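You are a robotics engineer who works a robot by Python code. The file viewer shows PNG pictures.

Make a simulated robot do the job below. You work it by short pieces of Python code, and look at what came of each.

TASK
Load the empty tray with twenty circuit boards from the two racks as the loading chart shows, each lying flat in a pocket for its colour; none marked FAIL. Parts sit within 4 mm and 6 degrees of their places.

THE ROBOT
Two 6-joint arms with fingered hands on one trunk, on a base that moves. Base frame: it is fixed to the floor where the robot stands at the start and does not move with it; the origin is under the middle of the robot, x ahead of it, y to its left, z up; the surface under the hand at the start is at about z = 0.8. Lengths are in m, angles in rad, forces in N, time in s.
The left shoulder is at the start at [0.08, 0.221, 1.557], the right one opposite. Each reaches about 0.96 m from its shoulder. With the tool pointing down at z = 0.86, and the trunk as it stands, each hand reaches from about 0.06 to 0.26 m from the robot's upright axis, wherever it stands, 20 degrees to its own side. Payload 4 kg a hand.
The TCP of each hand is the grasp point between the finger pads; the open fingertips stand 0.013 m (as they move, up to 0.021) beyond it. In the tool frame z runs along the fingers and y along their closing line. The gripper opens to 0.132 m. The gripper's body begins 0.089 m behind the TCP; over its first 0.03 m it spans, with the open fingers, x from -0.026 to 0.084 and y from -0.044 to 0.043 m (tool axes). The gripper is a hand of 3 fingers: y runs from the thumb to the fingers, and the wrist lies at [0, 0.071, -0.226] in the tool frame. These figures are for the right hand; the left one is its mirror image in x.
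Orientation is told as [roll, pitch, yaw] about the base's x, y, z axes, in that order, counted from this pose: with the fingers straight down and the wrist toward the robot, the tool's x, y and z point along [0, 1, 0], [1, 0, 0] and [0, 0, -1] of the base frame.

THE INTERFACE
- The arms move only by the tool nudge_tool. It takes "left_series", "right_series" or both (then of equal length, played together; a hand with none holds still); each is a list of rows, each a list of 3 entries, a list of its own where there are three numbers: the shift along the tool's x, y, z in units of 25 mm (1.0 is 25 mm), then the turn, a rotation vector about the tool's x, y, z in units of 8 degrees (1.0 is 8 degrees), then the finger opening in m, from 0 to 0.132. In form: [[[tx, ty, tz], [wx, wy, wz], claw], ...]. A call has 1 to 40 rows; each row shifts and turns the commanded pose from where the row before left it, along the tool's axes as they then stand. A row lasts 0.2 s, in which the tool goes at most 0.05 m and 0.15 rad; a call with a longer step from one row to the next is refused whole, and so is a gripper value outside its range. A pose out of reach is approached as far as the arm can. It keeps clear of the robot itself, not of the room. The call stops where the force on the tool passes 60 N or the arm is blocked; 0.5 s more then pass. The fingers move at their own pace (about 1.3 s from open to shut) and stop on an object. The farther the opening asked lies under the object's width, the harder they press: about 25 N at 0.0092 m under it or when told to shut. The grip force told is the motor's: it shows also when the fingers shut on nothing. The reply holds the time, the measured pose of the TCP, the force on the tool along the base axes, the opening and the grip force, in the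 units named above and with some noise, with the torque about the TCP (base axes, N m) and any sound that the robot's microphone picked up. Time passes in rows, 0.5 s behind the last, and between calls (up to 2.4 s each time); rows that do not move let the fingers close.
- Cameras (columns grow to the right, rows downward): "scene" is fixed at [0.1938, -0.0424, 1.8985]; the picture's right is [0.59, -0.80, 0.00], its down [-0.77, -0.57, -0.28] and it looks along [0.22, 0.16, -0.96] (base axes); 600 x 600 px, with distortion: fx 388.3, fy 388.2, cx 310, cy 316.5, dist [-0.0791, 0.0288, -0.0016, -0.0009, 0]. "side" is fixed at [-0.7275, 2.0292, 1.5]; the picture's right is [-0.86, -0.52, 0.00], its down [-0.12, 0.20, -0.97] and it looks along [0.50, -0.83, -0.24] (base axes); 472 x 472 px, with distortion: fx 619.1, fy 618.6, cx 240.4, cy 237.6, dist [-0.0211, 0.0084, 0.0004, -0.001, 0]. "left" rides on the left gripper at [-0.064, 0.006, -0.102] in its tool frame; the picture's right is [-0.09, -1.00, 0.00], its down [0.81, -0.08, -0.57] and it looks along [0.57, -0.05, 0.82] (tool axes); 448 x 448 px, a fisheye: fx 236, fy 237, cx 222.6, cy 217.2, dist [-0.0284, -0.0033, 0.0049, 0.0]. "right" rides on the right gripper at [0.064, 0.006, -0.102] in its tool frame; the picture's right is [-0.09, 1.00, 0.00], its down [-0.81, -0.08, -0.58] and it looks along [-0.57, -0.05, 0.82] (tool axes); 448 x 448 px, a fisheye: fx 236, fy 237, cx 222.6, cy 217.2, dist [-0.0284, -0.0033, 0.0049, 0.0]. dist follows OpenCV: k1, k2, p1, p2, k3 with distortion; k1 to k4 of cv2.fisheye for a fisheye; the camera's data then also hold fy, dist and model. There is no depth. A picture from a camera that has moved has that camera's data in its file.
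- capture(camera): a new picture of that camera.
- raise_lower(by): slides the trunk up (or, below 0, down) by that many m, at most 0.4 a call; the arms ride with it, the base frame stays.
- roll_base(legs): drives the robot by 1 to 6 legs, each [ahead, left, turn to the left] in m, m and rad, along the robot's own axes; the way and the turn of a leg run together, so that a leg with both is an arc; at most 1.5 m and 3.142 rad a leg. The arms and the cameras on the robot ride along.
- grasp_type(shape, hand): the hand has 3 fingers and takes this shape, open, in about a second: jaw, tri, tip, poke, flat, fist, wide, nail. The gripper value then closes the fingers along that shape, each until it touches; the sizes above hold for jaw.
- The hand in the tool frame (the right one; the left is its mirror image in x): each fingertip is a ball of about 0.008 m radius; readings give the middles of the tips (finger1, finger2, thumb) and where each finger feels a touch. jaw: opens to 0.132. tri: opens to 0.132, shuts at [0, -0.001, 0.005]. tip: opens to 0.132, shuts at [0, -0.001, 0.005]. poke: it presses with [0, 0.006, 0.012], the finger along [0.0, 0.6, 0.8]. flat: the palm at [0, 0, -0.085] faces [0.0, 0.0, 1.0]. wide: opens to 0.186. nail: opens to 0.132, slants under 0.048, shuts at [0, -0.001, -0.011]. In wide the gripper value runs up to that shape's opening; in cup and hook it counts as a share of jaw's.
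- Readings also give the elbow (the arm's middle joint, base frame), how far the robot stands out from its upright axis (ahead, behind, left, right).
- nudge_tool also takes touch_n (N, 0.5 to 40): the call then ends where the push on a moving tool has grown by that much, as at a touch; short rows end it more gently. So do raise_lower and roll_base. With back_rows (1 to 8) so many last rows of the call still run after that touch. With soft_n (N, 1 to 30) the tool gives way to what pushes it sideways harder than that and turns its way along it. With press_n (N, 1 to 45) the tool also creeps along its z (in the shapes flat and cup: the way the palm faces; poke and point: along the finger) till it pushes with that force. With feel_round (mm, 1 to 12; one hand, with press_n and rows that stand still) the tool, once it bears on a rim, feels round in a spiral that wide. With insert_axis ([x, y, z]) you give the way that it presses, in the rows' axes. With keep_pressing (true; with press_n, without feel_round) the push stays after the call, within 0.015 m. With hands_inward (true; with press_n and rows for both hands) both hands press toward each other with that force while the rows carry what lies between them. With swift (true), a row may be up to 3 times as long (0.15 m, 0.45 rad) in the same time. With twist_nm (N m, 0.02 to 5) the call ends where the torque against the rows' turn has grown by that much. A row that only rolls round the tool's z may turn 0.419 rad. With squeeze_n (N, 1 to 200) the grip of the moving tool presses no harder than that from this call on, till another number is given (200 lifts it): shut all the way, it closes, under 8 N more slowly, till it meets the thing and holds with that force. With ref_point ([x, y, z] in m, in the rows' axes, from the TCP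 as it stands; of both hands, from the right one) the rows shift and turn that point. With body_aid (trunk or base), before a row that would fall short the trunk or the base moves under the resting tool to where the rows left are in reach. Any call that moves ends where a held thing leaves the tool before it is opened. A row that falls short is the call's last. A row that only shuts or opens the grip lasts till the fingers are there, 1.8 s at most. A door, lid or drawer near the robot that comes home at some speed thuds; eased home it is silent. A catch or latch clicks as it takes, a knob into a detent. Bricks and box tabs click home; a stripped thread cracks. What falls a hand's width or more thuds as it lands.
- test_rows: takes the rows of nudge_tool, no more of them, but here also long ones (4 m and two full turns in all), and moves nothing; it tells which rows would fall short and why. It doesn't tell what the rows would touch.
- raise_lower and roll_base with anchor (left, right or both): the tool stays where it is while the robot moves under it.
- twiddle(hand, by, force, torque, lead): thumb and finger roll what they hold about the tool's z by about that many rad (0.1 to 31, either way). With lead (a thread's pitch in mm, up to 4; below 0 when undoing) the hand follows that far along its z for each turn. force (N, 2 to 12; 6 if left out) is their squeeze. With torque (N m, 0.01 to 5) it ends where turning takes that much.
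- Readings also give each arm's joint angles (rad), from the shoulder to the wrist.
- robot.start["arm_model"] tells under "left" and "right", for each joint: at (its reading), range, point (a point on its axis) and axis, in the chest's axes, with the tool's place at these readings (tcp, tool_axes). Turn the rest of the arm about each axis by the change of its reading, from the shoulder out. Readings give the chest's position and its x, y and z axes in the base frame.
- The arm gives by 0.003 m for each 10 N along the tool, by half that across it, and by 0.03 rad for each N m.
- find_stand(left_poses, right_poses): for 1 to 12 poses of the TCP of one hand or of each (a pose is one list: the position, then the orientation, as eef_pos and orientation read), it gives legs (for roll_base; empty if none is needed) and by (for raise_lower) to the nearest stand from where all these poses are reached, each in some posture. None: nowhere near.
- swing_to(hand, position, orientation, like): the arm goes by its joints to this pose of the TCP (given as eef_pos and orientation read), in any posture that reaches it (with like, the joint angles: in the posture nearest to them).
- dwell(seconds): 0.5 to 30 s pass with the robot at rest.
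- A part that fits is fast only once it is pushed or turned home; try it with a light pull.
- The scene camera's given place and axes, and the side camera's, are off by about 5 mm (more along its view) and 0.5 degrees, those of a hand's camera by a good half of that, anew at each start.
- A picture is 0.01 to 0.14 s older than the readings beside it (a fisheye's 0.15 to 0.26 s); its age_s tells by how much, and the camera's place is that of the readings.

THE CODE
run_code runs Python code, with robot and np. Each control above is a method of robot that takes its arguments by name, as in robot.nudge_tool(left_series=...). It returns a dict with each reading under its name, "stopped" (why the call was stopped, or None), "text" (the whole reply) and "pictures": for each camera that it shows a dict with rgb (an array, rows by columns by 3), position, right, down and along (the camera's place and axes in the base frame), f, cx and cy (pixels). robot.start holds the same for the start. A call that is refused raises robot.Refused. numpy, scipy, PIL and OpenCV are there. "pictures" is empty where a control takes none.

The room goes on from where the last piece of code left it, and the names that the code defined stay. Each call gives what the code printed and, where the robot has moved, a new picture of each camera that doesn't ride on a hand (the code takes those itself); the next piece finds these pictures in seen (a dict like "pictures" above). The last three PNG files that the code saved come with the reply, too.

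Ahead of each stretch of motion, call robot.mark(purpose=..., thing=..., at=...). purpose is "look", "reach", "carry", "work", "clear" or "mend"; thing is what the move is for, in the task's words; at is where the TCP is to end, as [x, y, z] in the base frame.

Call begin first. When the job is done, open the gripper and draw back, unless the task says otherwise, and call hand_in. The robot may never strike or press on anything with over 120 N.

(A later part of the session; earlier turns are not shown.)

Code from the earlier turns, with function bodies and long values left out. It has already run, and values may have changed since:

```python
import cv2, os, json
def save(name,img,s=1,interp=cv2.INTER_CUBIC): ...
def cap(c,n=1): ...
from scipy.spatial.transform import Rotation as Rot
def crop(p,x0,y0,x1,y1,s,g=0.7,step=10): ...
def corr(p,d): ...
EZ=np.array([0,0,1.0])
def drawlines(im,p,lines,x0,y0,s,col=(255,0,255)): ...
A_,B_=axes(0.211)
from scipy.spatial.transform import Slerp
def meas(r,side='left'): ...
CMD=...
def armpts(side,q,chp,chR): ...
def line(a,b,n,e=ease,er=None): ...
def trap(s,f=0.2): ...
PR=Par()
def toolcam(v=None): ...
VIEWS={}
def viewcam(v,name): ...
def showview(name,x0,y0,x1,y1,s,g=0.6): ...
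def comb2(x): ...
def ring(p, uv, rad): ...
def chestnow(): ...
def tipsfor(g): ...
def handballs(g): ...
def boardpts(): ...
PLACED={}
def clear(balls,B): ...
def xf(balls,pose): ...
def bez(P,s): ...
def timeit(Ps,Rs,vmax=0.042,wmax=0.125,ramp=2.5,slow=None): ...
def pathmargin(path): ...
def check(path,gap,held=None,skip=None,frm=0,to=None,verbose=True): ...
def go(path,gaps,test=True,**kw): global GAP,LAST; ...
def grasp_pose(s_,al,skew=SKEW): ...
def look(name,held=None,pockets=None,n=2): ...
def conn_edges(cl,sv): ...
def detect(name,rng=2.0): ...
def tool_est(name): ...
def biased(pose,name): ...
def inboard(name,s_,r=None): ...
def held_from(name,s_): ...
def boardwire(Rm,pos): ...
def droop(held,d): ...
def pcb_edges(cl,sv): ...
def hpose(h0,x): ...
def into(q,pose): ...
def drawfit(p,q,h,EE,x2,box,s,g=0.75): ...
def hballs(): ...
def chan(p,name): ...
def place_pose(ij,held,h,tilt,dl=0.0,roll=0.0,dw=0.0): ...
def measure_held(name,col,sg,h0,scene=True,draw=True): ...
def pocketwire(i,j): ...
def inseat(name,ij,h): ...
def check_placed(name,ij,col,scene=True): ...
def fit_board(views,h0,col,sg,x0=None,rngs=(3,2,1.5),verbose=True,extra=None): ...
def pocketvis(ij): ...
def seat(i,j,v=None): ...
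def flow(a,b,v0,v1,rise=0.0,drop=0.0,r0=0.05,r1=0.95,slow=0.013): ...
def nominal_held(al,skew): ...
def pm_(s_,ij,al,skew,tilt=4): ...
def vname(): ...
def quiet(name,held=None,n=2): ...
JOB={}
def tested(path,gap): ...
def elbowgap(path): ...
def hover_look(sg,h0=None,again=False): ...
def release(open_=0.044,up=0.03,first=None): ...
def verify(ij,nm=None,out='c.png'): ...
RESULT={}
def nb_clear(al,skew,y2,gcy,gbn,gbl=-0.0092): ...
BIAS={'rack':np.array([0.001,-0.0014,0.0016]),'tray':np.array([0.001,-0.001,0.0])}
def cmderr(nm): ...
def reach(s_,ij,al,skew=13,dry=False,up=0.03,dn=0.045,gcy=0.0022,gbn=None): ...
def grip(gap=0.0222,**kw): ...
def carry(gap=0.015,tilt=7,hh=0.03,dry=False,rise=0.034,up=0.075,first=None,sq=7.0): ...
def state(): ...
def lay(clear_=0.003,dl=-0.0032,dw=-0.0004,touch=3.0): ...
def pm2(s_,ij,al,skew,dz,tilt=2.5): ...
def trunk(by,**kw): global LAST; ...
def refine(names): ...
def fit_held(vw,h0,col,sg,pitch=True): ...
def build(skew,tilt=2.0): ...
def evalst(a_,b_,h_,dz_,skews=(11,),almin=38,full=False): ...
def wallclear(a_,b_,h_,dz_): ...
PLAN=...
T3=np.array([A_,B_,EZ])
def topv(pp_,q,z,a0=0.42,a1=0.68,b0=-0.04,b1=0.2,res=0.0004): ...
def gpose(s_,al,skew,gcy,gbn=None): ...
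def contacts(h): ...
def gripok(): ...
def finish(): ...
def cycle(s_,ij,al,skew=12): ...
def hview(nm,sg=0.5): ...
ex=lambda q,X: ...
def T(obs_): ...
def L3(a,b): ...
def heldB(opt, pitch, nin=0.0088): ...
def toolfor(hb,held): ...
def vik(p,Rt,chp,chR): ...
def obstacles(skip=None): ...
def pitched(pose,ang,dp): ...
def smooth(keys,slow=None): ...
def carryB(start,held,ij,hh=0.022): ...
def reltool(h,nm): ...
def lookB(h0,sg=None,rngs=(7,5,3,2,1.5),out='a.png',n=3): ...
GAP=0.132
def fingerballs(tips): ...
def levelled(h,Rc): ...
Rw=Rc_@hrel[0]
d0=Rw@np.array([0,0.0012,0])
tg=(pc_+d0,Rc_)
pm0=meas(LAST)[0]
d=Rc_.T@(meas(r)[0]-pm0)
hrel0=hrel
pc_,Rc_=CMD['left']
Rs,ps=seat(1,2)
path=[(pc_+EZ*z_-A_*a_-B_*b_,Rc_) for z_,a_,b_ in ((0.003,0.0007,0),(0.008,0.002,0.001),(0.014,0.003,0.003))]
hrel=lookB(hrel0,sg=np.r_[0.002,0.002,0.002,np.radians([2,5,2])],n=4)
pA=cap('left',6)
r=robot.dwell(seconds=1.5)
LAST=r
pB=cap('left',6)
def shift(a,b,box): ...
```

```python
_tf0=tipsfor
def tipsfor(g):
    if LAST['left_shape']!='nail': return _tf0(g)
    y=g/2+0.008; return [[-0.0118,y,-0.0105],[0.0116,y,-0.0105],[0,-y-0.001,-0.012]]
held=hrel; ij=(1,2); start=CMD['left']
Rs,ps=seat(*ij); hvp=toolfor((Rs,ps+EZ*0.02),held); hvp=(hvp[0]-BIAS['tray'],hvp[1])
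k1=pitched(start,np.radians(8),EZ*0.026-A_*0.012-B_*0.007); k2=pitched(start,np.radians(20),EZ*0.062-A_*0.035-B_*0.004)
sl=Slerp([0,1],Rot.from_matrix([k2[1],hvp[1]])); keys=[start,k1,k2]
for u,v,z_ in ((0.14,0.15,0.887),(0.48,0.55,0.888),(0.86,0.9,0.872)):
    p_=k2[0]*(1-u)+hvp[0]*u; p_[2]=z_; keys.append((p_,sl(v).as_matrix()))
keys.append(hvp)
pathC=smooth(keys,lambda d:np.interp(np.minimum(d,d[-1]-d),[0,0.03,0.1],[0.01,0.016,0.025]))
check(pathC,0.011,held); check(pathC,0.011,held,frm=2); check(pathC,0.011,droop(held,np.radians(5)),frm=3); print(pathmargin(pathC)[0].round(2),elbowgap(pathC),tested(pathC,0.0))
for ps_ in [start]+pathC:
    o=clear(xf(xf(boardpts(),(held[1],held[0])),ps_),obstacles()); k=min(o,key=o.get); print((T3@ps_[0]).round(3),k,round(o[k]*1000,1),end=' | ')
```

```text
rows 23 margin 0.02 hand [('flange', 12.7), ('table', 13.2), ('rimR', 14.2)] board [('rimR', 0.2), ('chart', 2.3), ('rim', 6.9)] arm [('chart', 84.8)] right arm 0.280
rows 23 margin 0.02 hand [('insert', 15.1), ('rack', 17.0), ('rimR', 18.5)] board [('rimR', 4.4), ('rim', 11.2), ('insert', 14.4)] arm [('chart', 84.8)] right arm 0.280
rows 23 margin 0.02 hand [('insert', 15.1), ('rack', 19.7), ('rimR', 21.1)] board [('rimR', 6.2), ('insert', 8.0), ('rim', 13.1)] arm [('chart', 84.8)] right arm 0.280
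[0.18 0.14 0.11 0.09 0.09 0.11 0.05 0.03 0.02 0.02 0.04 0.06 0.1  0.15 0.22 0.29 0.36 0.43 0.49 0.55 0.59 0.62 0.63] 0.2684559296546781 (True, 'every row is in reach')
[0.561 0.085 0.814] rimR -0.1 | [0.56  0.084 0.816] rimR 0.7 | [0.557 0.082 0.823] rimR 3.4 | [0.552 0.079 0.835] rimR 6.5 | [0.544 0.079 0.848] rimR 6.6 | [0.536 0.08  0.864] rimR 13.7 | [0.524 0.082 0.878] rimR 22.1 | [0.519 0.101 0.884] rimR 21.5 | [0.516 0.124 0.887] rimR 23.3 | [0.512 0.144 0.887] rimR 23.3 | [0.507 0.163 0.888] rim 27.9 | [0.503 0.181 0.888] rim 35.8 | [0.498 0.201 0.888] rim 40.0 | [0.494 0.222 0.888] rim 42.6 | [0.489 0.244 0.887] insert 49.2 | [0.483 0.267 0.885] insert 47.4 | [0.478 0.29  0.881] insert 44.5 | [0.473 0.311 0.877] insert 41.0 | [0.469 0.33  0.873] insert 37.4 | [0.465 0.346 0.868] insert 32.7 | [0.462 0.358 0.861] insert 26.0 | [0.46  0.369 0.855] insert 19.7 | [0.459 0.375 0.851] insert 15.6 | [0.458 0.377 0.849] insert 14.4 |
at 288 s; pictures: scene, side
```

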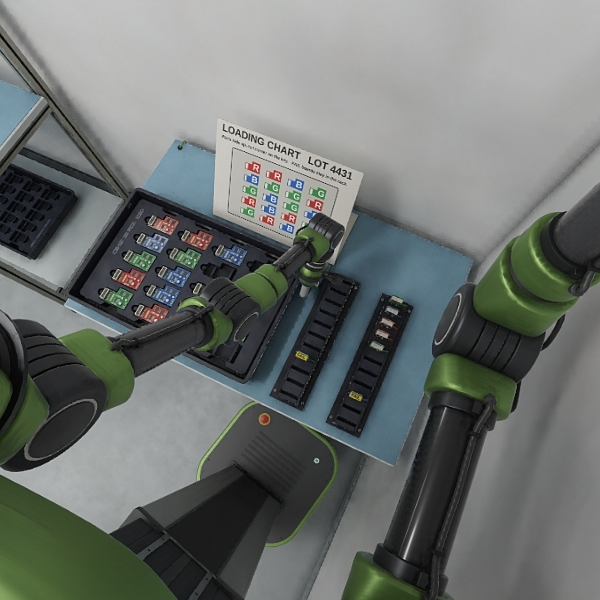

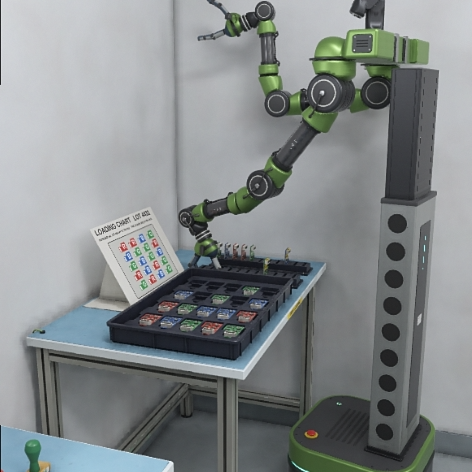

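```python
k1=pitched(start,np.radians(8),EZ*0.024-A_*0.011-B_*0.010); k2=pitched(start,np.radians(22),EZ*0.062-A_*0.036-B_*0.008)
sl=Slerp([0,1],Rot.from_matrix([k2[1],hvp[1]])); keys=[start,k1,k2]
for u,v,z_ in ((0.14,0.15,0.887),(0.48,0.55,0.888),(0.86,0.9,0.872)):
    p_=k2[0]*(1-u)+hvp[0]*u; p_[2]=z_; keys.append((p_,sl(v).as_matrix()))
keys.append(hvp)
pathC=smooth(keys,lambda d:np.interp(np.minimum(d,d[-1]-d),[0,0.03,0.1],[0.01,0.016,0.025]))
c=check(pathC,0.011,held,frm=3); assert c[0]>0.01 and c[1]>0.008 and c[2]>0.007
r=go(pathC,0.0); assert not r['stopped']
JOB.clear(); JOB.update(s=(0,2),ij=ij,col='G')
def hoverB(sg=np.r_[0.001,0.001,0.001,np.radians([1.5,1.5,1.5])]):
    global held
    nm=vname(); p=quiet(nm,held=held,n=3); pe,Re=tool_est(nm); S_=cap('scene',3); fb=fingerballs(LAST['left_fingertips'])
    X,rad=armpts('left',LAST['left_joint angles'],*chestnow()); arm=np.c_[(X[:24]-pe)@Re,rad[:24]+0.008]
    vw=[(p,toolcam(),fb,0)]
    held,x,EE,sd=fit_board(vw,held,'G',sg,rngs=(4,3,2,1.5)); JOB['h']=held; JOB['v']=nm
    im=drawfit(p,toolcam(),held,EE[0],x[6:8],np.array([70,120,300,280]),5); drawlines(im,viewcam(PR.v,nm),[pocketwire(*JOB['ij'])],70,120,5,(0,255,255)); save('a.png',im)
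    save('c.png',crop(p,0,0,448,448,2,0.7)); print('  ',[x.round(1).tolist() for x in state()],'contacts',contacts(held))
hoverB()
```

```text
rows 23 margin 0.04 hand [('insert', 15.1), ('rack', 16.9), ('rimR', 20.4)] board [('rimR', 9.5), ('insert', 14.4), ('rack', 14.6)] arm [('chart', 84.8)] right arm 0.280
t 292.9 stopped None err mm [-2.6  1.  -0.5] mrad [-3. -1.  2.] F [-0.5, 0.8, 0.4] gap 0.0102 grip 7.3 ['left_touch: [[-0.0125, 0.0047, -0.0126], [0.0132, 0.0057, -0.0129], [-0.0004, -0.0085, -0.0119]]']
   L85 n 275 rms 1.07 out 0.02 vs cmd [-0.6  0.  -1.1] [-4. -6.  4.]
Traceback (most recent call last):
  File "code125", line 18, in <module>
    hoverB()
    ~~~~~~^^
  File "code125", line 12, in hoverB
    nm=vname(); p=quiet(nm,held=held,n=3); pe,Re=tool_est(nm); S_=cap('scene',3); fb=fingerballs(LAST['left_fingertips'])
                  ~~~~~^^^^^^^^^^^^^^^^^^
  File "code52", line 9, in quiet
    assert np.median(np.abs(a))*1.48<0.9 and len(a)>50, 'poor fit'
           ^^^^^^^^^^^^^^^^^^^^^^^^^^^^^^^^^^^^^^^^^^^
AssertionError: poor fit
at 293 s; pictures: scene, side
```

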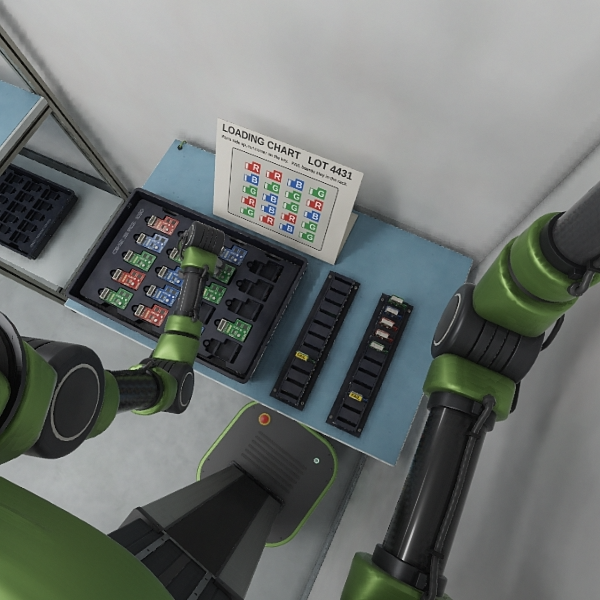

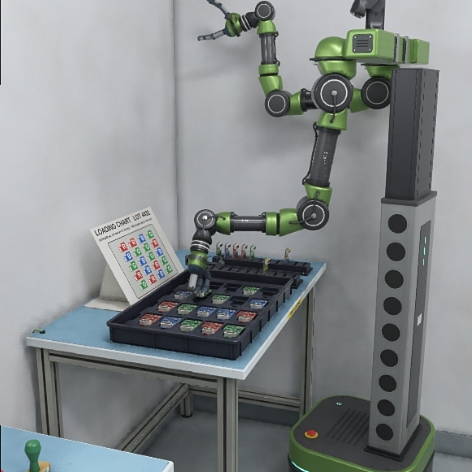

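```python
nm='L85'; im=showview(nm,0,0,448,400,3,0.6); drawlines(im,viewcam(PR.v,nm),[pocketwire(i_,j_) for i_ in range(4) for j_ in (1,2,3)],0,0,3,(0,255,255)); save('a.png',im); print(PR.v['v_'+nm],VIEWS[nm]['pockets'])
```

```text
[-0.0003  0.0005  0.0018  0.0018  0.0041  0.0034] [(0, 0), (0, 1), (0, 2), (0, 3), (1, 0), (1, 1), (1, 2), (1, 3), (2, 0), (2, 1), (2, 2), (2, 3), (3, 0), (3, 1), (3, 2), (3, 3), (4, 0), (4, 1), (4, 2), (4, 3)]
at 293 s; pictures: a.png
```

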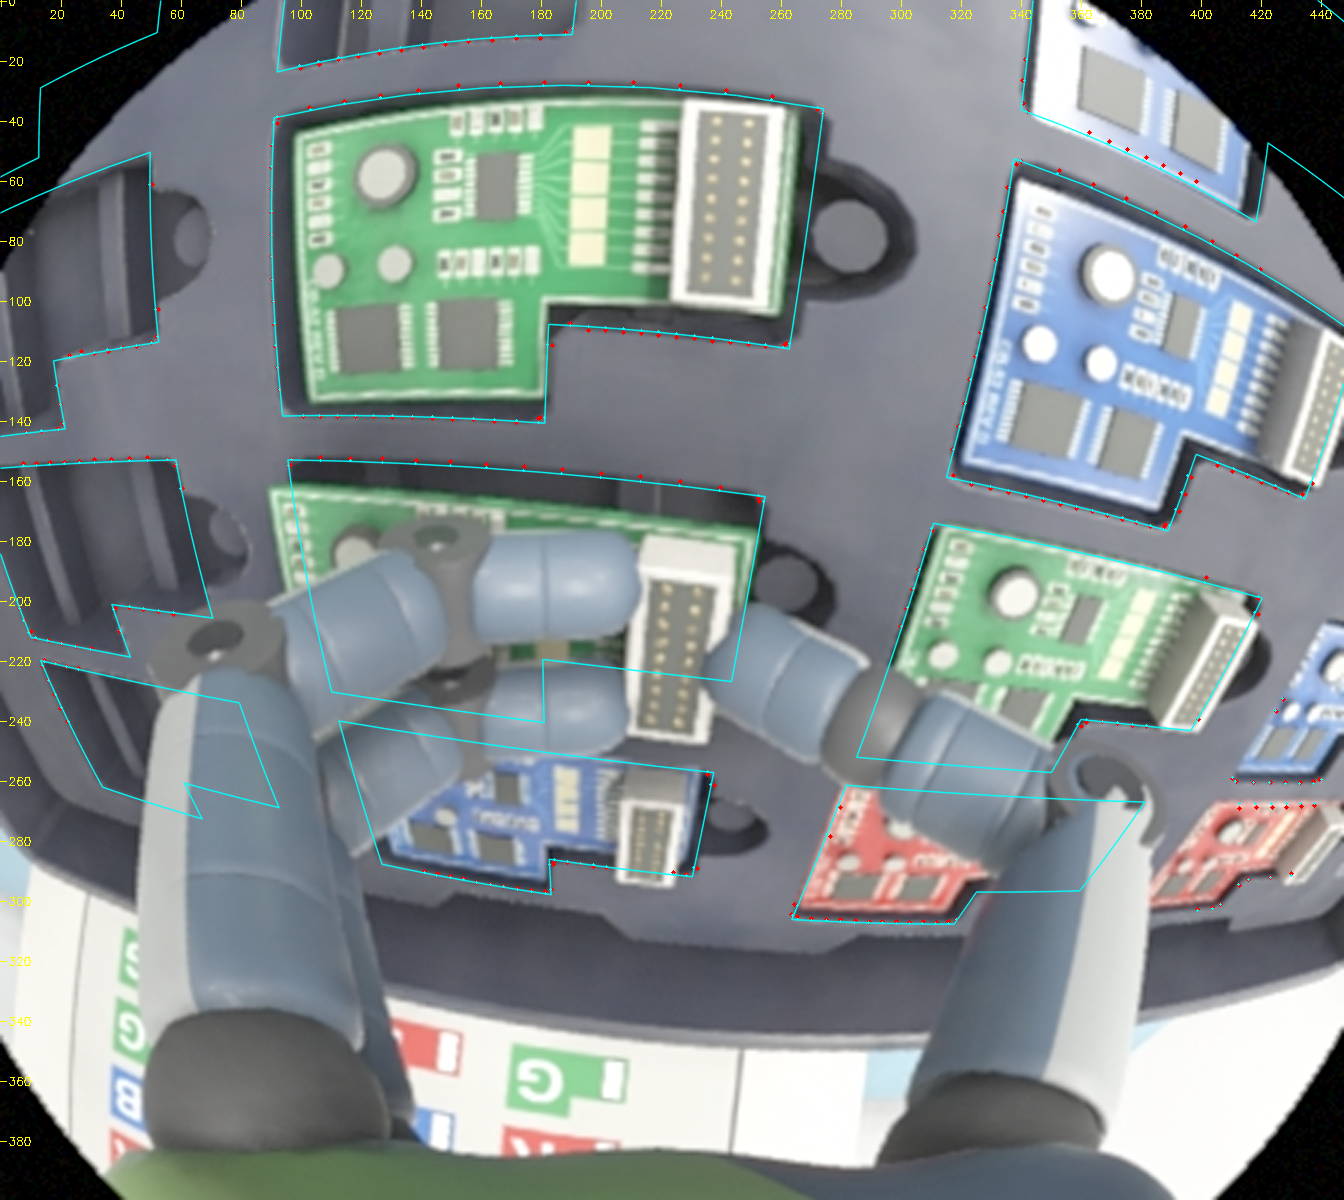

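```python
def hoverB(sg=np.r_[0.001,0.001,0.001,np.radians([1.5,1.5,1.5])]):
    global held
    nm=vname()
    try: quiet(nm,held=held,n=3)
    except AssertionError: pass
    p=VIEWS[nm]['p']; fb=fingerballs(LAST['left_fingertips'])
    held,x,EE,sd=fit_board([(p,toolcam(),fb,0)],held,'G',sg,rngs=(4,3,2,1.5)); JOB['h']=held; JOB['v']=nm
    im=drawfit(p,toolcam(),held,EE[0],x[6:8],np.array([70,120,300,280]),5); drawlines(im,viewcam(PR.v,nm),[pocketwire(*JOB['ij'])],70,120,5,(0,255,255)); save('a.png',im)
    print('  ',[x.round(1).tolist() for x in state()],'contacts',contacts(held))
hoverB()
```

```text
L86 n 274 rms 1.07 out 0.02 vs cmd [-0.6  0.  -1.1] [-5. -6.  4.]
  board shift mm [ 0.2  0.7 -0.5] +- [0.1 0.3 0.4] roll/pitch/yaw [-0.4 -1.7 -0.3] +- [1.  0.4 0.3] n [62] cost 0.32 []
   [[-0.6, -1.4, -0.1], [0.4, 1.8, 17.8], [0.5, 1.8, 16.0]] contacts [[-15.3, 11.9, 10.9], [-16.3, -13.8, 11.4], [-2.2, -0.2, 9.1]]
at 293 s; pictures: a.png
```

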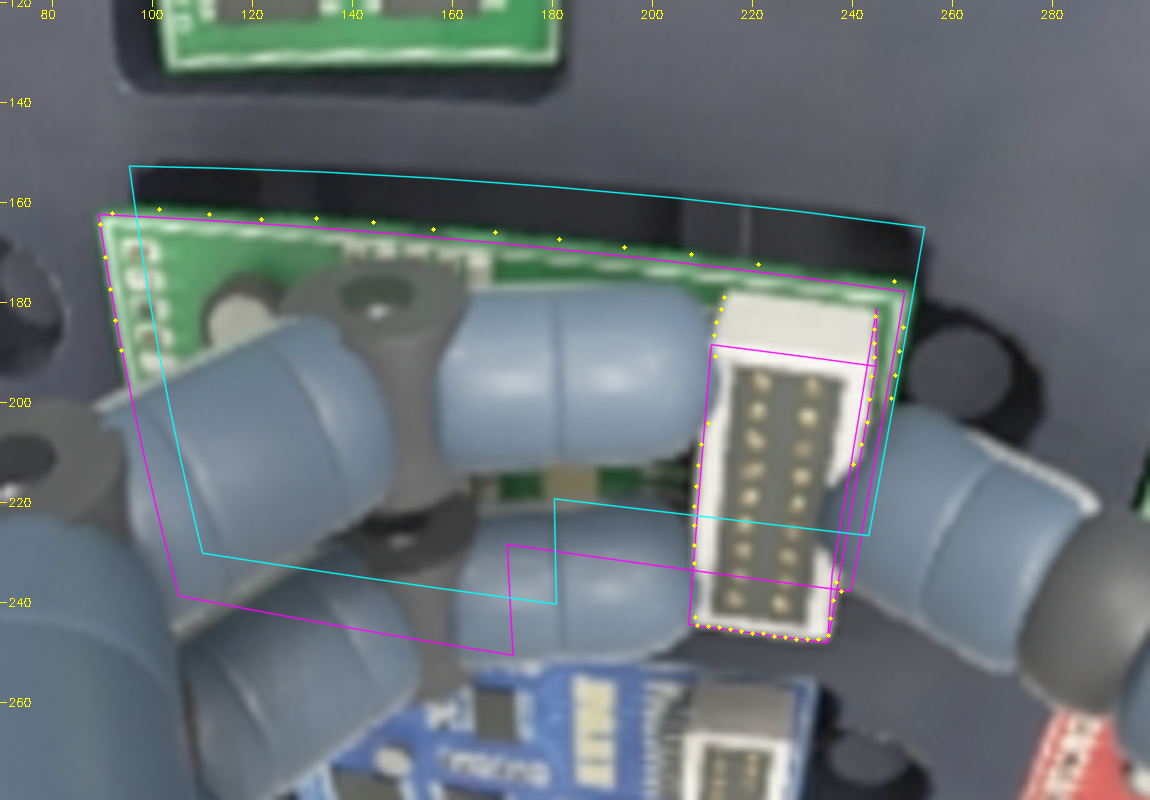

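```python
Rs,ps=seat(1,2)
tg=biased(toolfor((Rs,ps+EZ*0.0003),held),JOB['v'])
path=[(tg[0]+EZ*z_,tg[1]) for z_ in (0.013,0.008,0.0045,0.0025,0.001,0.0)]
r=go(path,0.0,touch_n=2.0); hoverB()
```

```text
t 294.6 stopped None err mm [-0.8  1.5 -0.6] mrad [-1. -4. -0.] F [-0.3, -0.4, -0.1] gap 0.0084 grip 7.3 ['left_touch: [[-0.0119, 0.0053, -0.0123], [0.0123, 0.0049, -0.0112], [0.0003, -0.0088, -0.0113]]']
   L87 n 243 rms 1.06 out 0.06 vs cmd [ 0.1  1.3 -1.1] [ 2. -6.  2.]
  board shift mm [ 0.6 -1.3 -1.9] +- [0.1 0.3 0.4] roll/pitch/yaw [1.4 1.1 1.2] +- [1.  0.5 0.3] n [58] cost 0.49 []
   [[1.3, 0.8, 1.1], [1.6, -2.2, -1.5], [1.5, -3.5, -0.5]] contacts [[-16.4, 12.9, 12.0], [-16.5, -11.4, 11.6], [-2.6, 0.3, 10.5]]
at 295 s; pictures: scene, side, a.png
```

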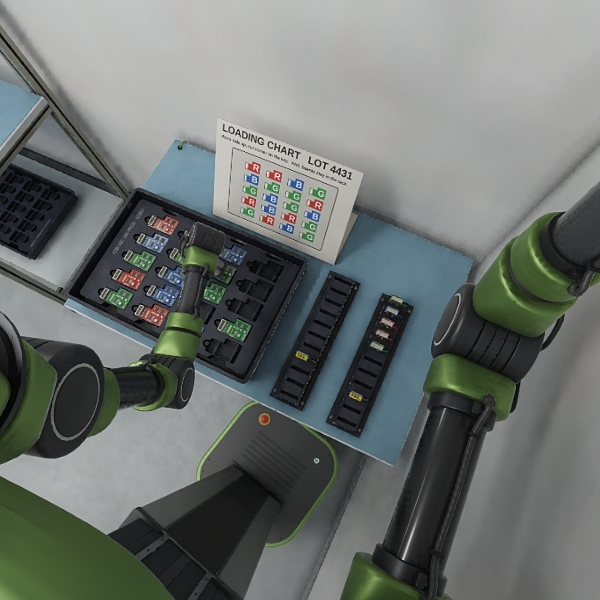

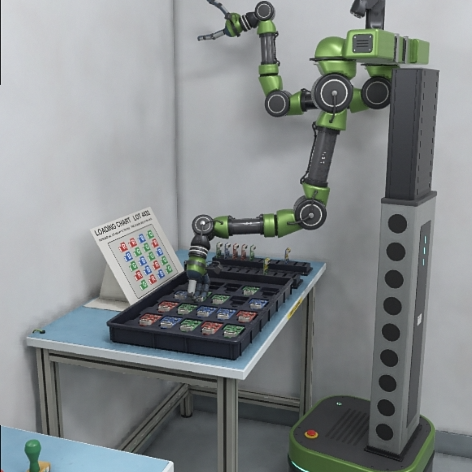

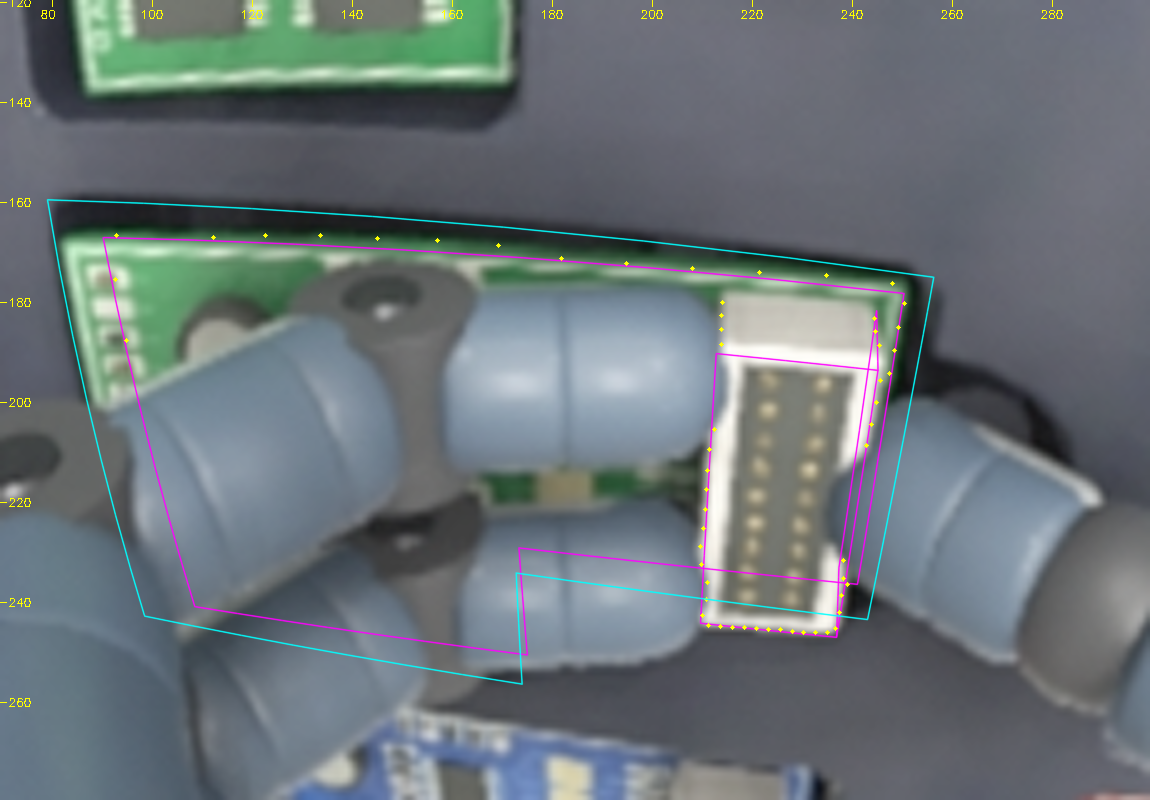

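```python
nm=JOB['v']; p=VIEWS[nm]['p']; fb=fingerballs(LAST['left_fingertips']); h_bad=held
for d_ in (3,5,7):
    h=droop(h_bad,np.radians(-d_)); h=(h[0],h[1]+h[0]@[0,0,0.0015])
    h,x,EE,sd=fit_board([(p,toolcam(),fb,0)],h,'G',np.r_[0.001,0.001,0.002,np.radians([1.5,2,1.5])],rngs=(4,3,2,1.5)); JOB['h']=h; print('  ',[x.round(1).tolist() for x in state()],'contacts',contacts(h))
held=h
im=drawfit(p,toolcam(),held,EE[0],x[6:8],np.array([70,120,300,280]),5); drawlines(im,viewcam(PR.v,nm),[pocketwire(*JOB['ij'])],70,120,5,(0,255,255)); save('a.png',im)
S_=cap('scene',6); q=corr(S_,PR.v['m_scene']); im=crop(S_,195,245,255,305,16); drawlines(im,q,[pocketwire(1,2),pocketwire(0,2),pocketwire(2,2)],195,245,16,(0,255,255)); save('b.png',im)
```

```text
board shift mm [-0.3  0.6 -0.6] +- [0.1 0.4 0.5] roll/pitch/yaw [ 1.5  1.6 -1.2] +- [1.  0.6 0.3] n [49] cost 0.42 []
   [[2.6, 5.4, -0.1], [1.4, -1.6, -0.6], [1.1, -1.3, 6.4]] contacts [[-16.7, 12.2, 10.2], [-16.3, -12.0, 10.4], [-2.6, -0.1, 10.1]]
  board shift mm [-0.3  0.5 -0.8] +- [0.1 0.4 0.5] roll/pitch/yaw [ 1.1 -0.1 -1.3] +- [1.1 0.6 0.4] n [48] cost 0.43 []
   [[2.3, 5.7, -0.2], [1.4, -1.7, -0.8], [1.1, -1.3, 6.5]] contacts [[-16.8, 12.3, 10.5], [-16.4, -12.0, 10.5], [-2.7, 0.1, 10.3]]
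  board shift mm [-0.2  0.3 -1.1] +- [0.1 0.4 0.5] roll/pitch/yaw [ 1.  -1.9 -1.2] +- [1.1 0.6 0.4] n [46] cost 0.38 []
   [[2.1, 5.9, -0.1], [1.4, -1.9, -1.1], [1.1, -1.7, 6.6]] contacts [[-16.9, 12.5, 10.7], [-16.4, -11.7, 10.7], [-2.7, 0.3, 10.6]]
at 295 s; pictures: a.png, b.png
```

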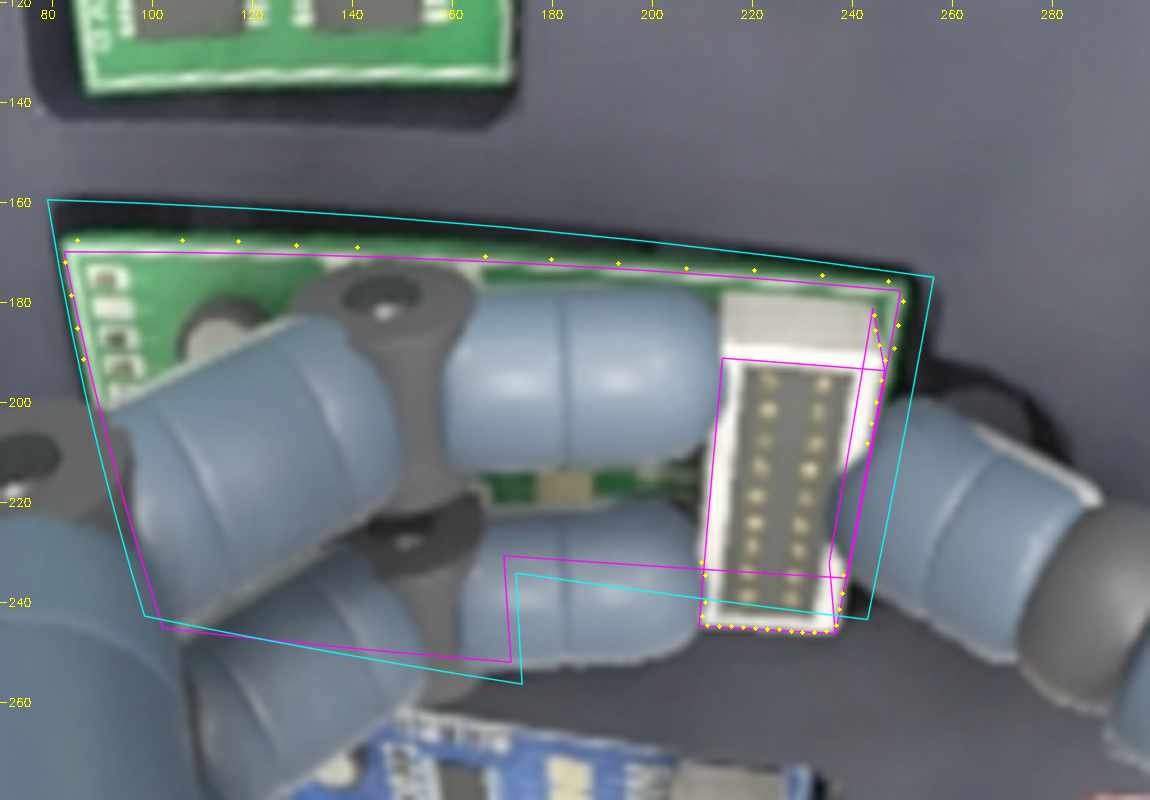

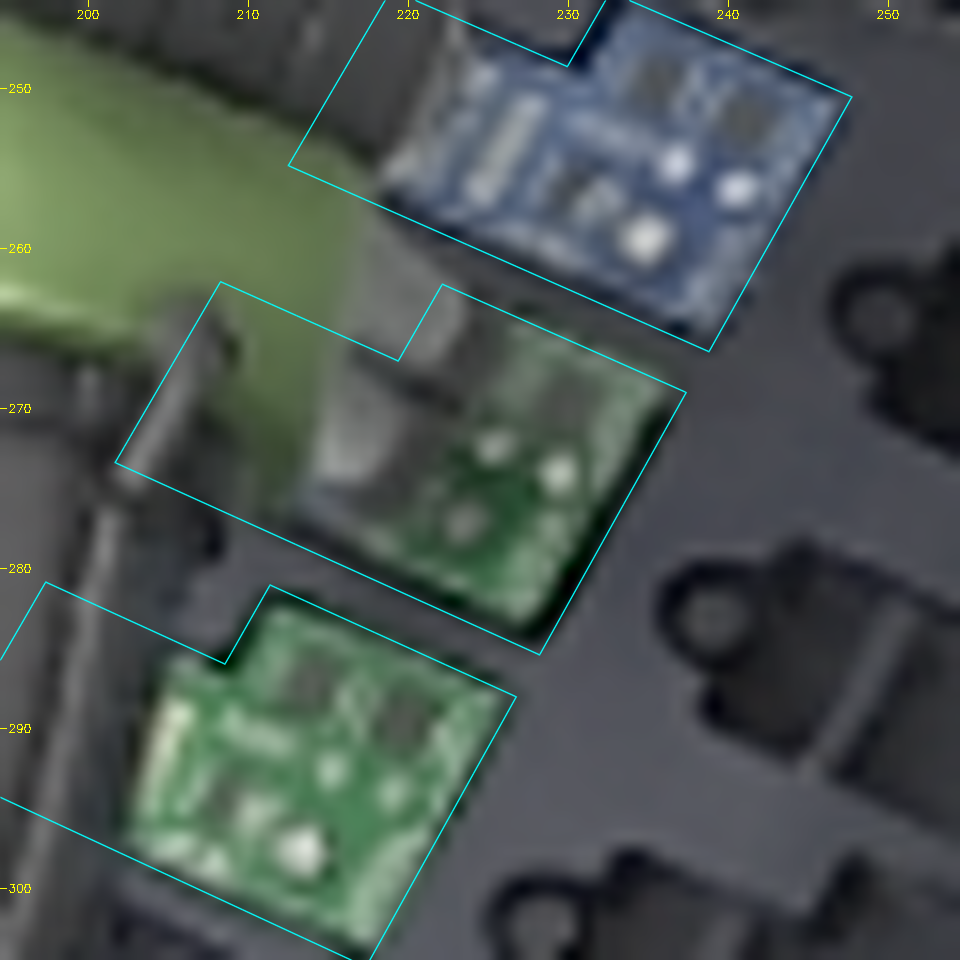

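```python
Rs,ps=seat(1,2); c=CMD['left']; d=Rs@np.array([-0.0016,0.0018,0.0006])
r=go([(c[0]+d*0.5,c[1]),(c[0]+d,c[1])],0.0)
nm=vname()
try: quiet(nm,held=held,n=3)
except AssertionError: pass
JOB['v']=nm; p=VIEWS[nm]['p']; fb=fingerballs(LAST['left_fingertips']); h_prev=held; res_=[]
for d_ in (0,3,6):
    h=droop(h_prev,np.radians(d_))
    h,x,EE,sd=fit_board([(p,toolcam(),fb,0)],h,'G',np.r_[0.001,0.001,0.002,np.radians([1.5,2,1.5])],rngs=(4,3,2,1.5)); JOB['h']=h; res_.append(h); print('  ',[x.round(1).tolist() for x in state()],'contacts',contacts(h))
im=crop(p,70,120,300,280,5); drawlines(im,viewcam(PR.v,nm),[pocketwire(*JOB['ij'])],70,120,5,(0,255,255)); save('a.png',im)
S_=cap('scene',6); q=corr(S_,PR.v['m_scene']); im=crop(S_,195,245,255,305,16); drawlines(im,q,[pocketwire(1,2),pocketwire(0,2),pocketwire(2,2)],195,245,16,(0,255,255)); save('b.png',im)
```

```text
t 295.4 stopped None err mm [-2.5 -0.1 -0.7] mrad [-1. -4. -0.] F [-0.2, -0.6, -0.4] gap 0.0083 grip 7.2 ['left_touch: [[-0.0115, 0.005, -0.0123], [0.0119, 0.006, -0.0125], [0.0001, -0.0096, -0.011]]']
   L88 n 228 rms 1.07 out 0.04 vs cmd [-0.2  2.1 -0.9] [ 0. -7.  1.]
  board shift mm [-0.2  0.1  0.3] +- [0.1 0.4 0.5] roll/pitch/yaw [ 0.9 -0.3 -0.2] +- [1.1 0.6 0.4] n [47] cost 0.42 []
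   [[2.9, 5.7, -0.4], [0.5, 0.0, 0.0], [0.2, 0.7, 7.4]] contacts [[-16.3, 12.1, 10.4], [-17.3, -11.3, 11.9], [-1.7, 0.5, 10.0]]
  board shift mm [-0.2 -0.3 -0.2] +- [0.1 0.3 0.4] roll/pitch/yaw [0.5 0.5 0.3] +- [1.  0.5 0.3] n [58] cost 0.40 []
   [[2.6, 3.5, 0.1], [0.5, -0.3, -0.4], [0.2, -0.2, 4.1]] contacts [[-16.1, 12.4, 11.1], [-17.2, -10.9, 12.6], [-1.6, 0.7, 10.2]]
  board shift mm [-0.  -0.8 -0.7] +- [0.1 0.3 0.4] roll/pitch/yaw [0.2 1.7 1. ] +- [1.  0.5 0.3] n [60] cost 0.49 []
   [[2.3, 1.7, 0.7], [0.7, -0.8, -1.0], [0.5, -1.5, 1.2]] contacts [[-16.0, 13.0, 12.0], [-17.3, -10.4, 13.4], [-1.7, 1.1, 10.5]]
at 295 s; pictures: scene, side, a.png, b.png
```

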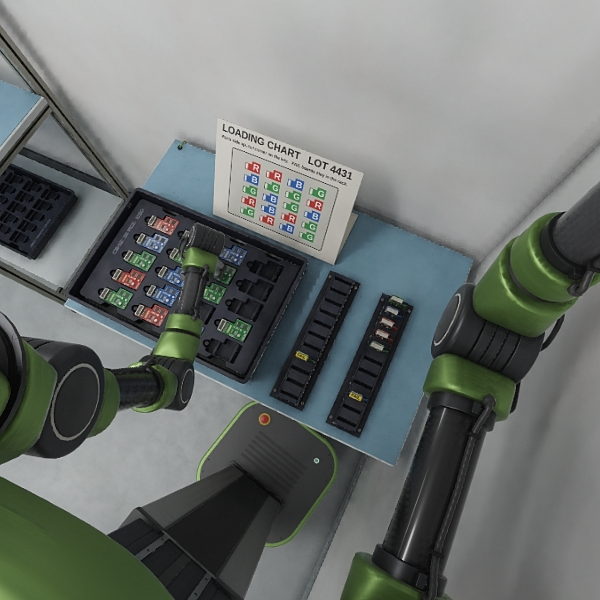

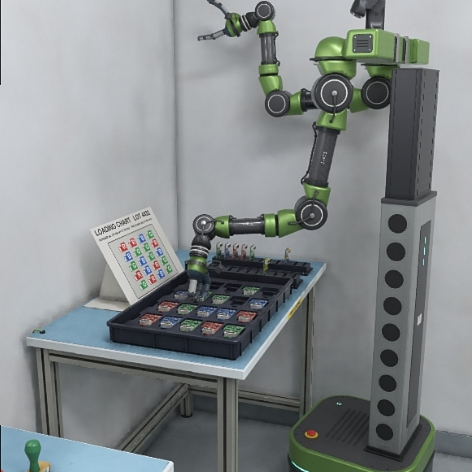

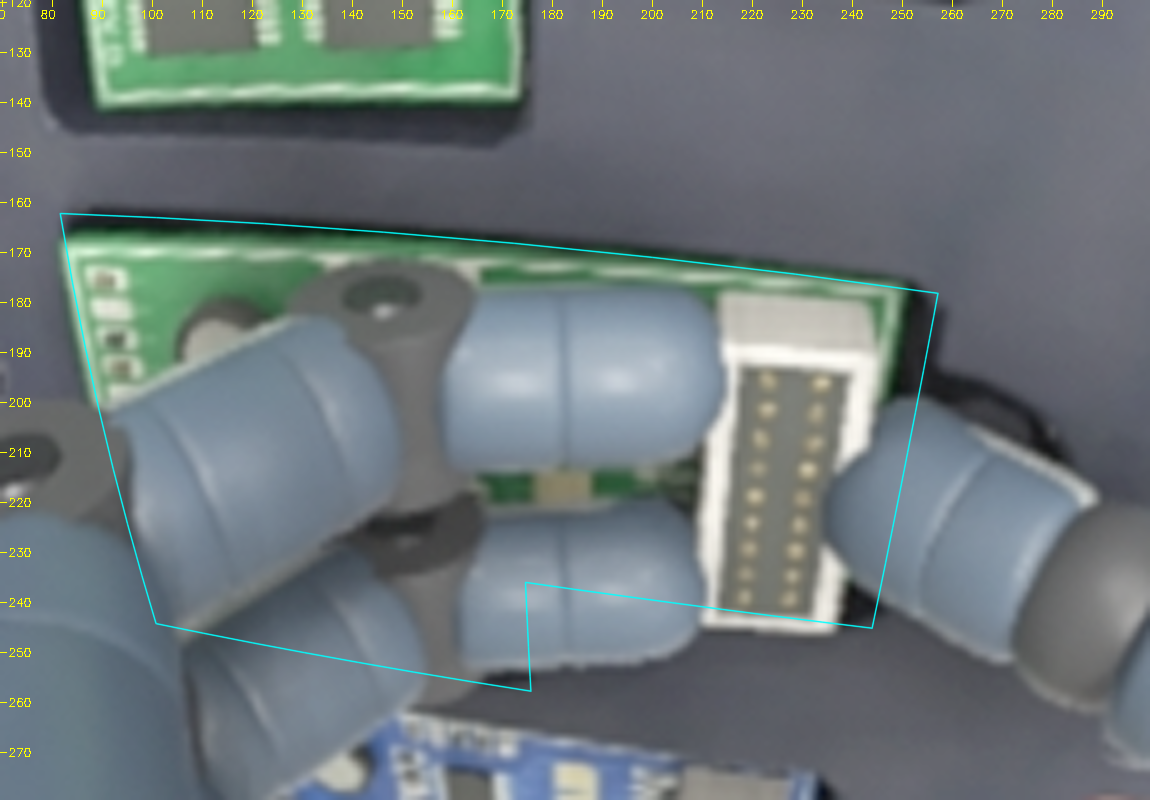

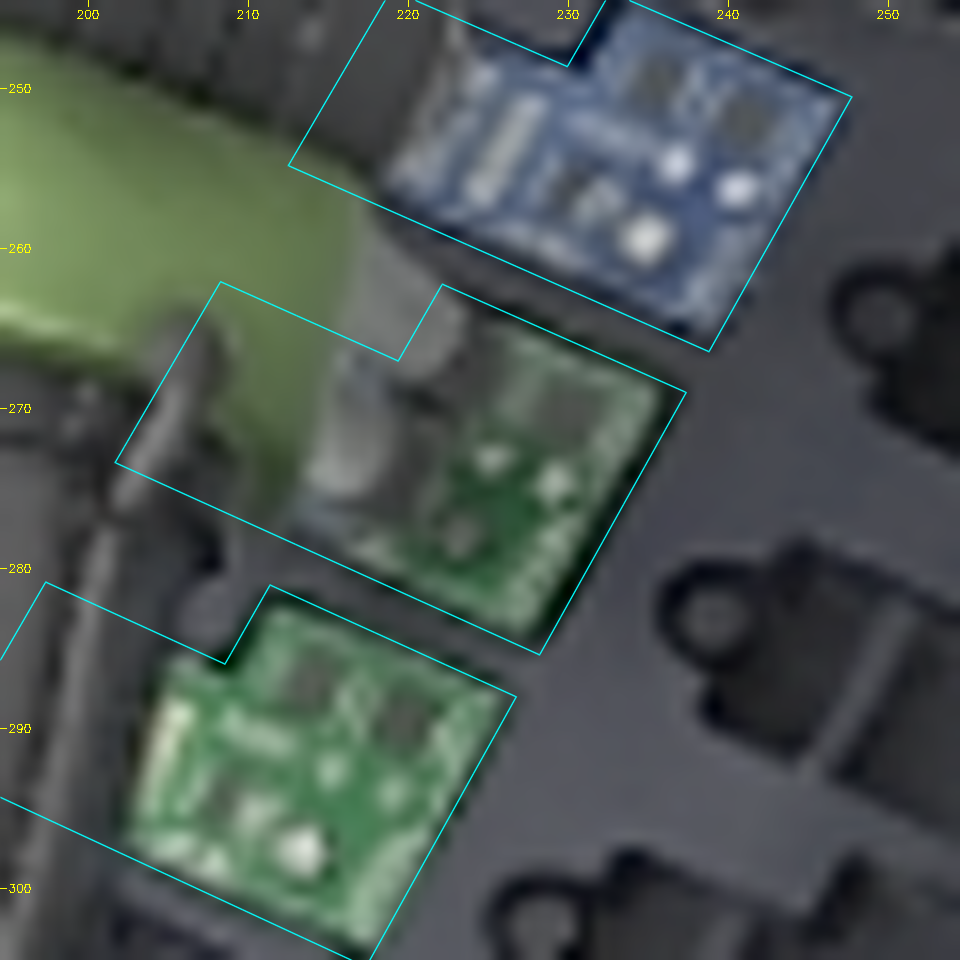

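```python
c=CMD['left']; u=(c[0]+EZ*0.04,c[1])
robot.mark(purpose='clear',thing='green circuit board in its pocket',at=u[0].tolist())
path=[c,c]+line(c,u,4,lambda s:trap(s,0.3)); r=go(path,[0.021]*4+[0.044]*2); PLACED[(1,2)]='G'
nm=vname()
try: quiet(nm,n=3)
except AssertionError: pass
verify((1,2),nm)
```

```text
t 297.9 stopped None err mm [-4.  -0.6 -0.4] mrad [-1. -4. -0.] F [-0.9, 0.0, 0.8] gap 0.0437 grip 0.1 []
   L89 n 339 rms 0.97 out 0.05 vs cmd [-1.6  0.6 -1. ] [-2. -6. -0.]
  board shift mm [0.1 2.8 0.8] +- [0.1 0.5 0.7] roll/pitch/yaw [-0.3 -0.9  0.5] +- [0.8 0.5 0.3] n [80, 10] cost 0.27 [ 0. -0.]
at 298 s; pictures: scene, side, c.png
```

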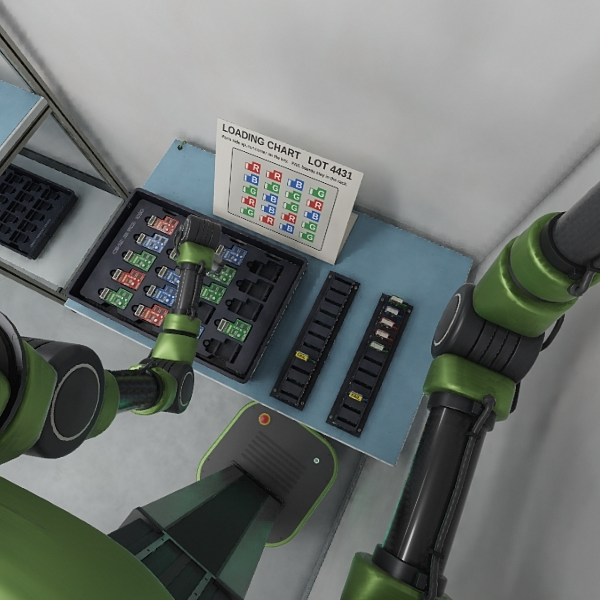

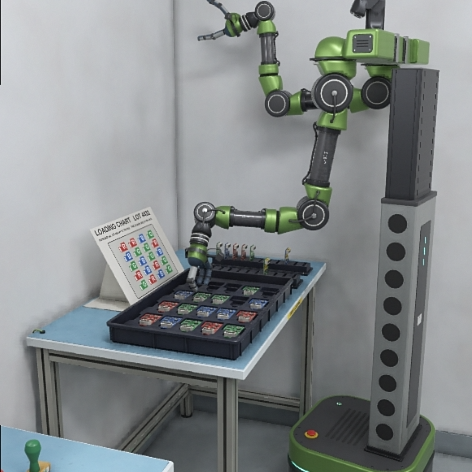

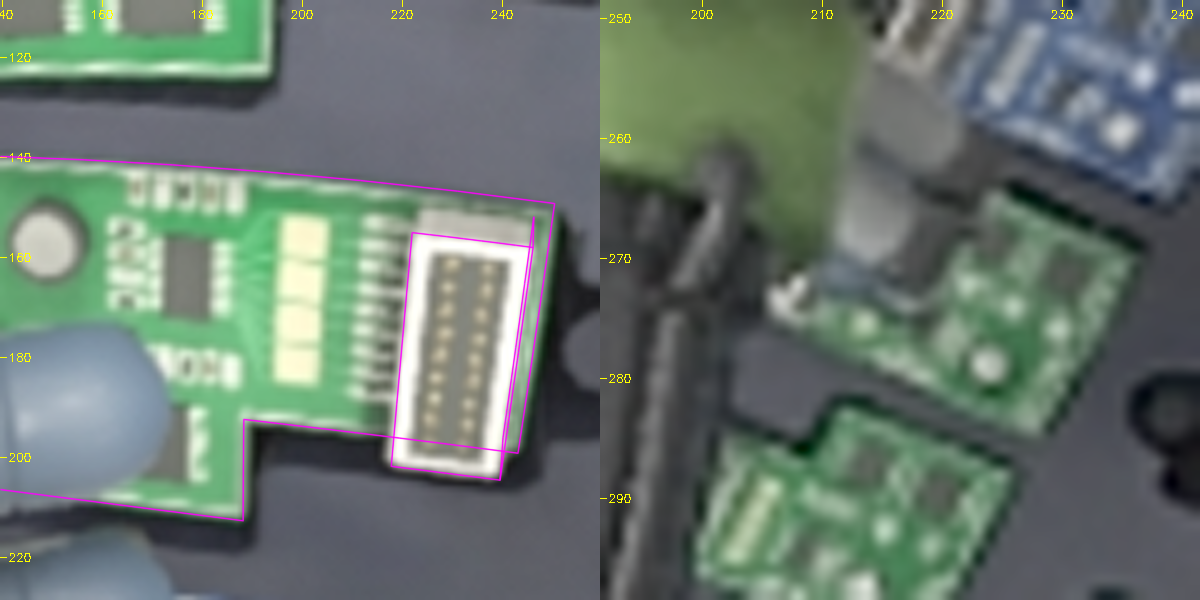

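```python
pe,Re=tool_est(nm); v_=(VIEWS[nm]['p'],viewcam(PR.v,nm),xf(fingerballs(LAST['left_fingertips']),(pe,Re)),0)
for ij in ((1,2),(2,2),(0,2),(1,1),(2,1)):
    print(ij,(RESULT[ij][:3]*1000).round(1),np.degrees(RESULT[ij][3:]).round(1),end=' ')
    h,x,EE,sd=fit_board([v_],hpose(seat(*ij),RESULT[ij]*[1,1,0,0,0,1]),PLACED[ij],np.r_[0.003,0.003,0.003,np.radians([3,3,3])],rngs=(3,2,1.5),extra=pocketvis(ij))
im=crop(VIEWS[nm]['p'],100,20,320,300,4,0.7); save('a.png',im)
```

```text
(1, 2) [0.1 2.8 0.8] [-0.3 -0.9  0.5]   board shift mm [0.  0.4 1.4] +- [0.1 0.5 0.7] roll/pitch/yaw [-0.6 -1.2 -0.1] +- [0.8 0.5 0.3] n [80] cost 0.23 []
(2, 2) [-0.8  2.1 -0.9] [-0.2  0.4  2.6]   board shift mm [ 0.7 -0.2 -0.5] +- [0.1 0.1 0.4] roll/pitch/yaw [-0.6 -0.2 -0.3] +- [0.6 0.3 0.2] n [114] cost 0.24 []
(0, 2) [-0.5 -0.6 -1.2] [-0.2  0.4  0.7]   board shift mm [0.6 3.8 2.3] +- [0.1 1.1 0.9] roll/pitch/yaw [-2.2 -1.6  0.4] +- [1.4 0.7 0.4] n [75] cost 0.18 []
(1, 1) [-0.8  0.6 -1.6] [-0.4  0.7 -0.1]   board shift mm [ 1.4  0.  -1. ] +- [0.7 0.5 0.7] roll/pitch/yaw [-0.1  0.5 -0. ] +- [1.4 1.4 1.1] n [45] cost 0.13 []
(2, 1) [ 0.1  0.5 -0.9] [-0.4  0.3  0.8]   board shift mm [ 0.5 -0.3 -1.1] +- [0.4 0.1 0.4] roll/pitch/yaw [-1.4  0.6 -0.6] +- [0.9 0.9 0.5] n [74] cost 0.11 []
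at 298 s; pictures: a.png
```

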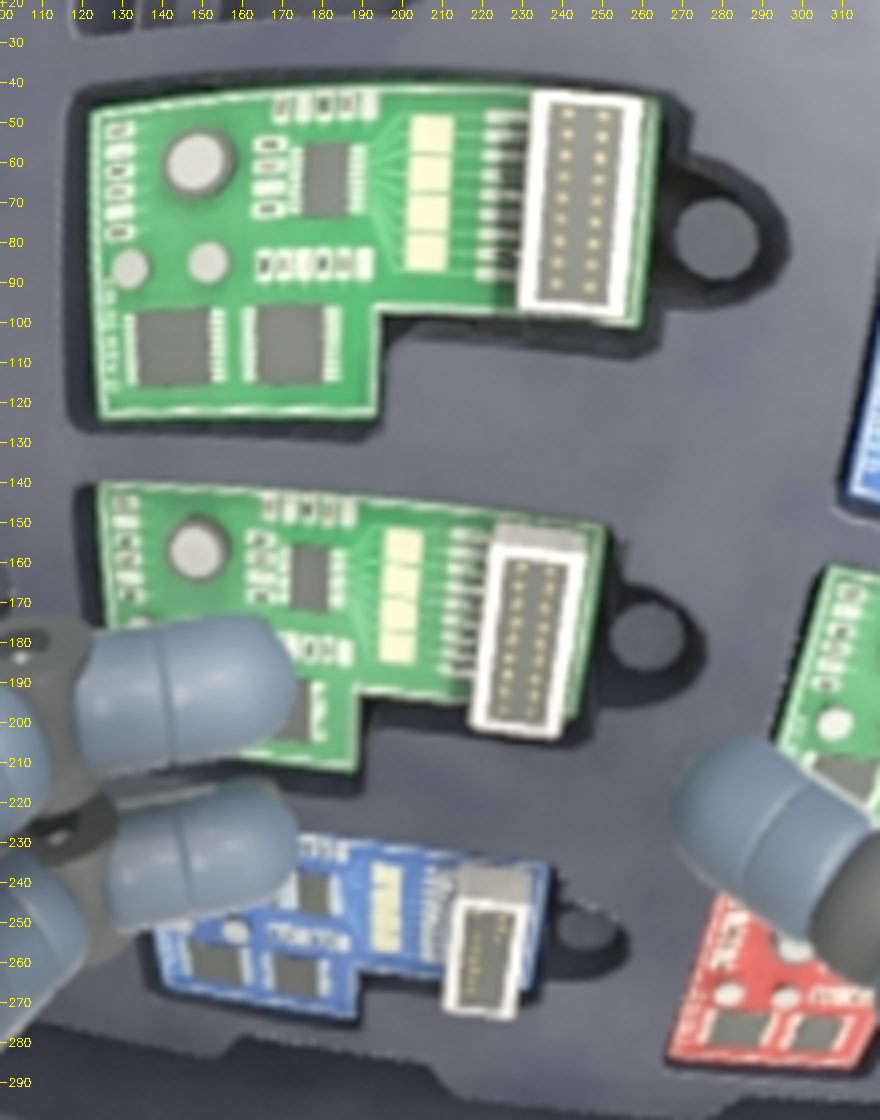

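```python
g=gpose((1,4),45,12,0.0003)
robot.mark(purpose='reach',thing='green circuit board in the right rack',at=g[0].tolist())
r=robot.grasp_type(shape='tip',hand='left'); LAST=r; GAP=0.132; print(r['stopped'],r['left_fingertips'],r.get('left_touch'))
for s_,ij in PLAN[5:]: print(s_,ij,[(al,pm2(s_,ij,al,12,0,3.0)) for al in (44,45,46,48,50)])
pth=reach((1,4),(4,3),45,skew=12,dry=True,gcy=0.0012); check(pth[:7],0.132); print(pathmargin(pth)[0].round(2))
```

```text
None [[-0.0125, 0.0717, 0.0065], [0.0122, 0.0711, 0.0057], [0.0002, -0.0733, 0.0047]] None
(1, 4) (4, 3) [(44, (0.18, 0.46)), (45, (0.13, 0.46)), (46, (0.09, 0.46)), (48, (-0.02, 0.47)), (50, (-0.13, 0.47))]
(1, 3) (3, 2) [(44, (0.21, 0.42)), (45, (0.2, 0.43)), (46, (0.18, 0.43)), (48, (0.15, 0.45)), (50, (0.06, 0.45))]
(1, 2) (1, 3) [(44, (0.19, 0.11)), (45, (0.17, 0.11)), (46, (0.15, 0.1)), (48, (0.11, 0.09)), (50, (0.08, 0.08))]
(1, 1) (2, 3) [(44, (0.17, 0.19)), (45, (0.15, 0.19)), (46, (0.13, 0.18)), (48, (0.09, 0.18)), (50, (0.05, 0.17))]
(1, 0) (0, 3) [(44, (0.15, 0.08)), (45, (0.13, 0.07)), (46, (0.11, 0.06)), (48, (0.06, 0.05)), (50, (0.02, 0.04))]
reach (1, 4) bow 0 0.06 rows 39 margin 0.13 hand [('(1, 4)', 7.5), ('rack', 19.0), ('conn', 19.9)] board [] arm [('(1, 8)', 92.1)] right arm 0.276
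rows 7 margin 0.56 hand [('insert', 17.6), ('conn', 30.0), ('table', 51.2)] board [] arm [('rim', 194.1)] right arm 0.291
[0.56 0.57 0.59 0.61 0.65 0.63 0.6  0.58 0.57 0.57 0.58 0.59 0.61 0.63 0.66 0.68 0.7  0.72 0.74 0.77 0.79 0.81 0.79 0.77 0.75 0.72 0.69 0.66 0.63 0.56 0.5
 0.43 0.38 0.35 0.31 0.23 0.18 0.15 0.13]
at 299 s; pictures: scene, side
```

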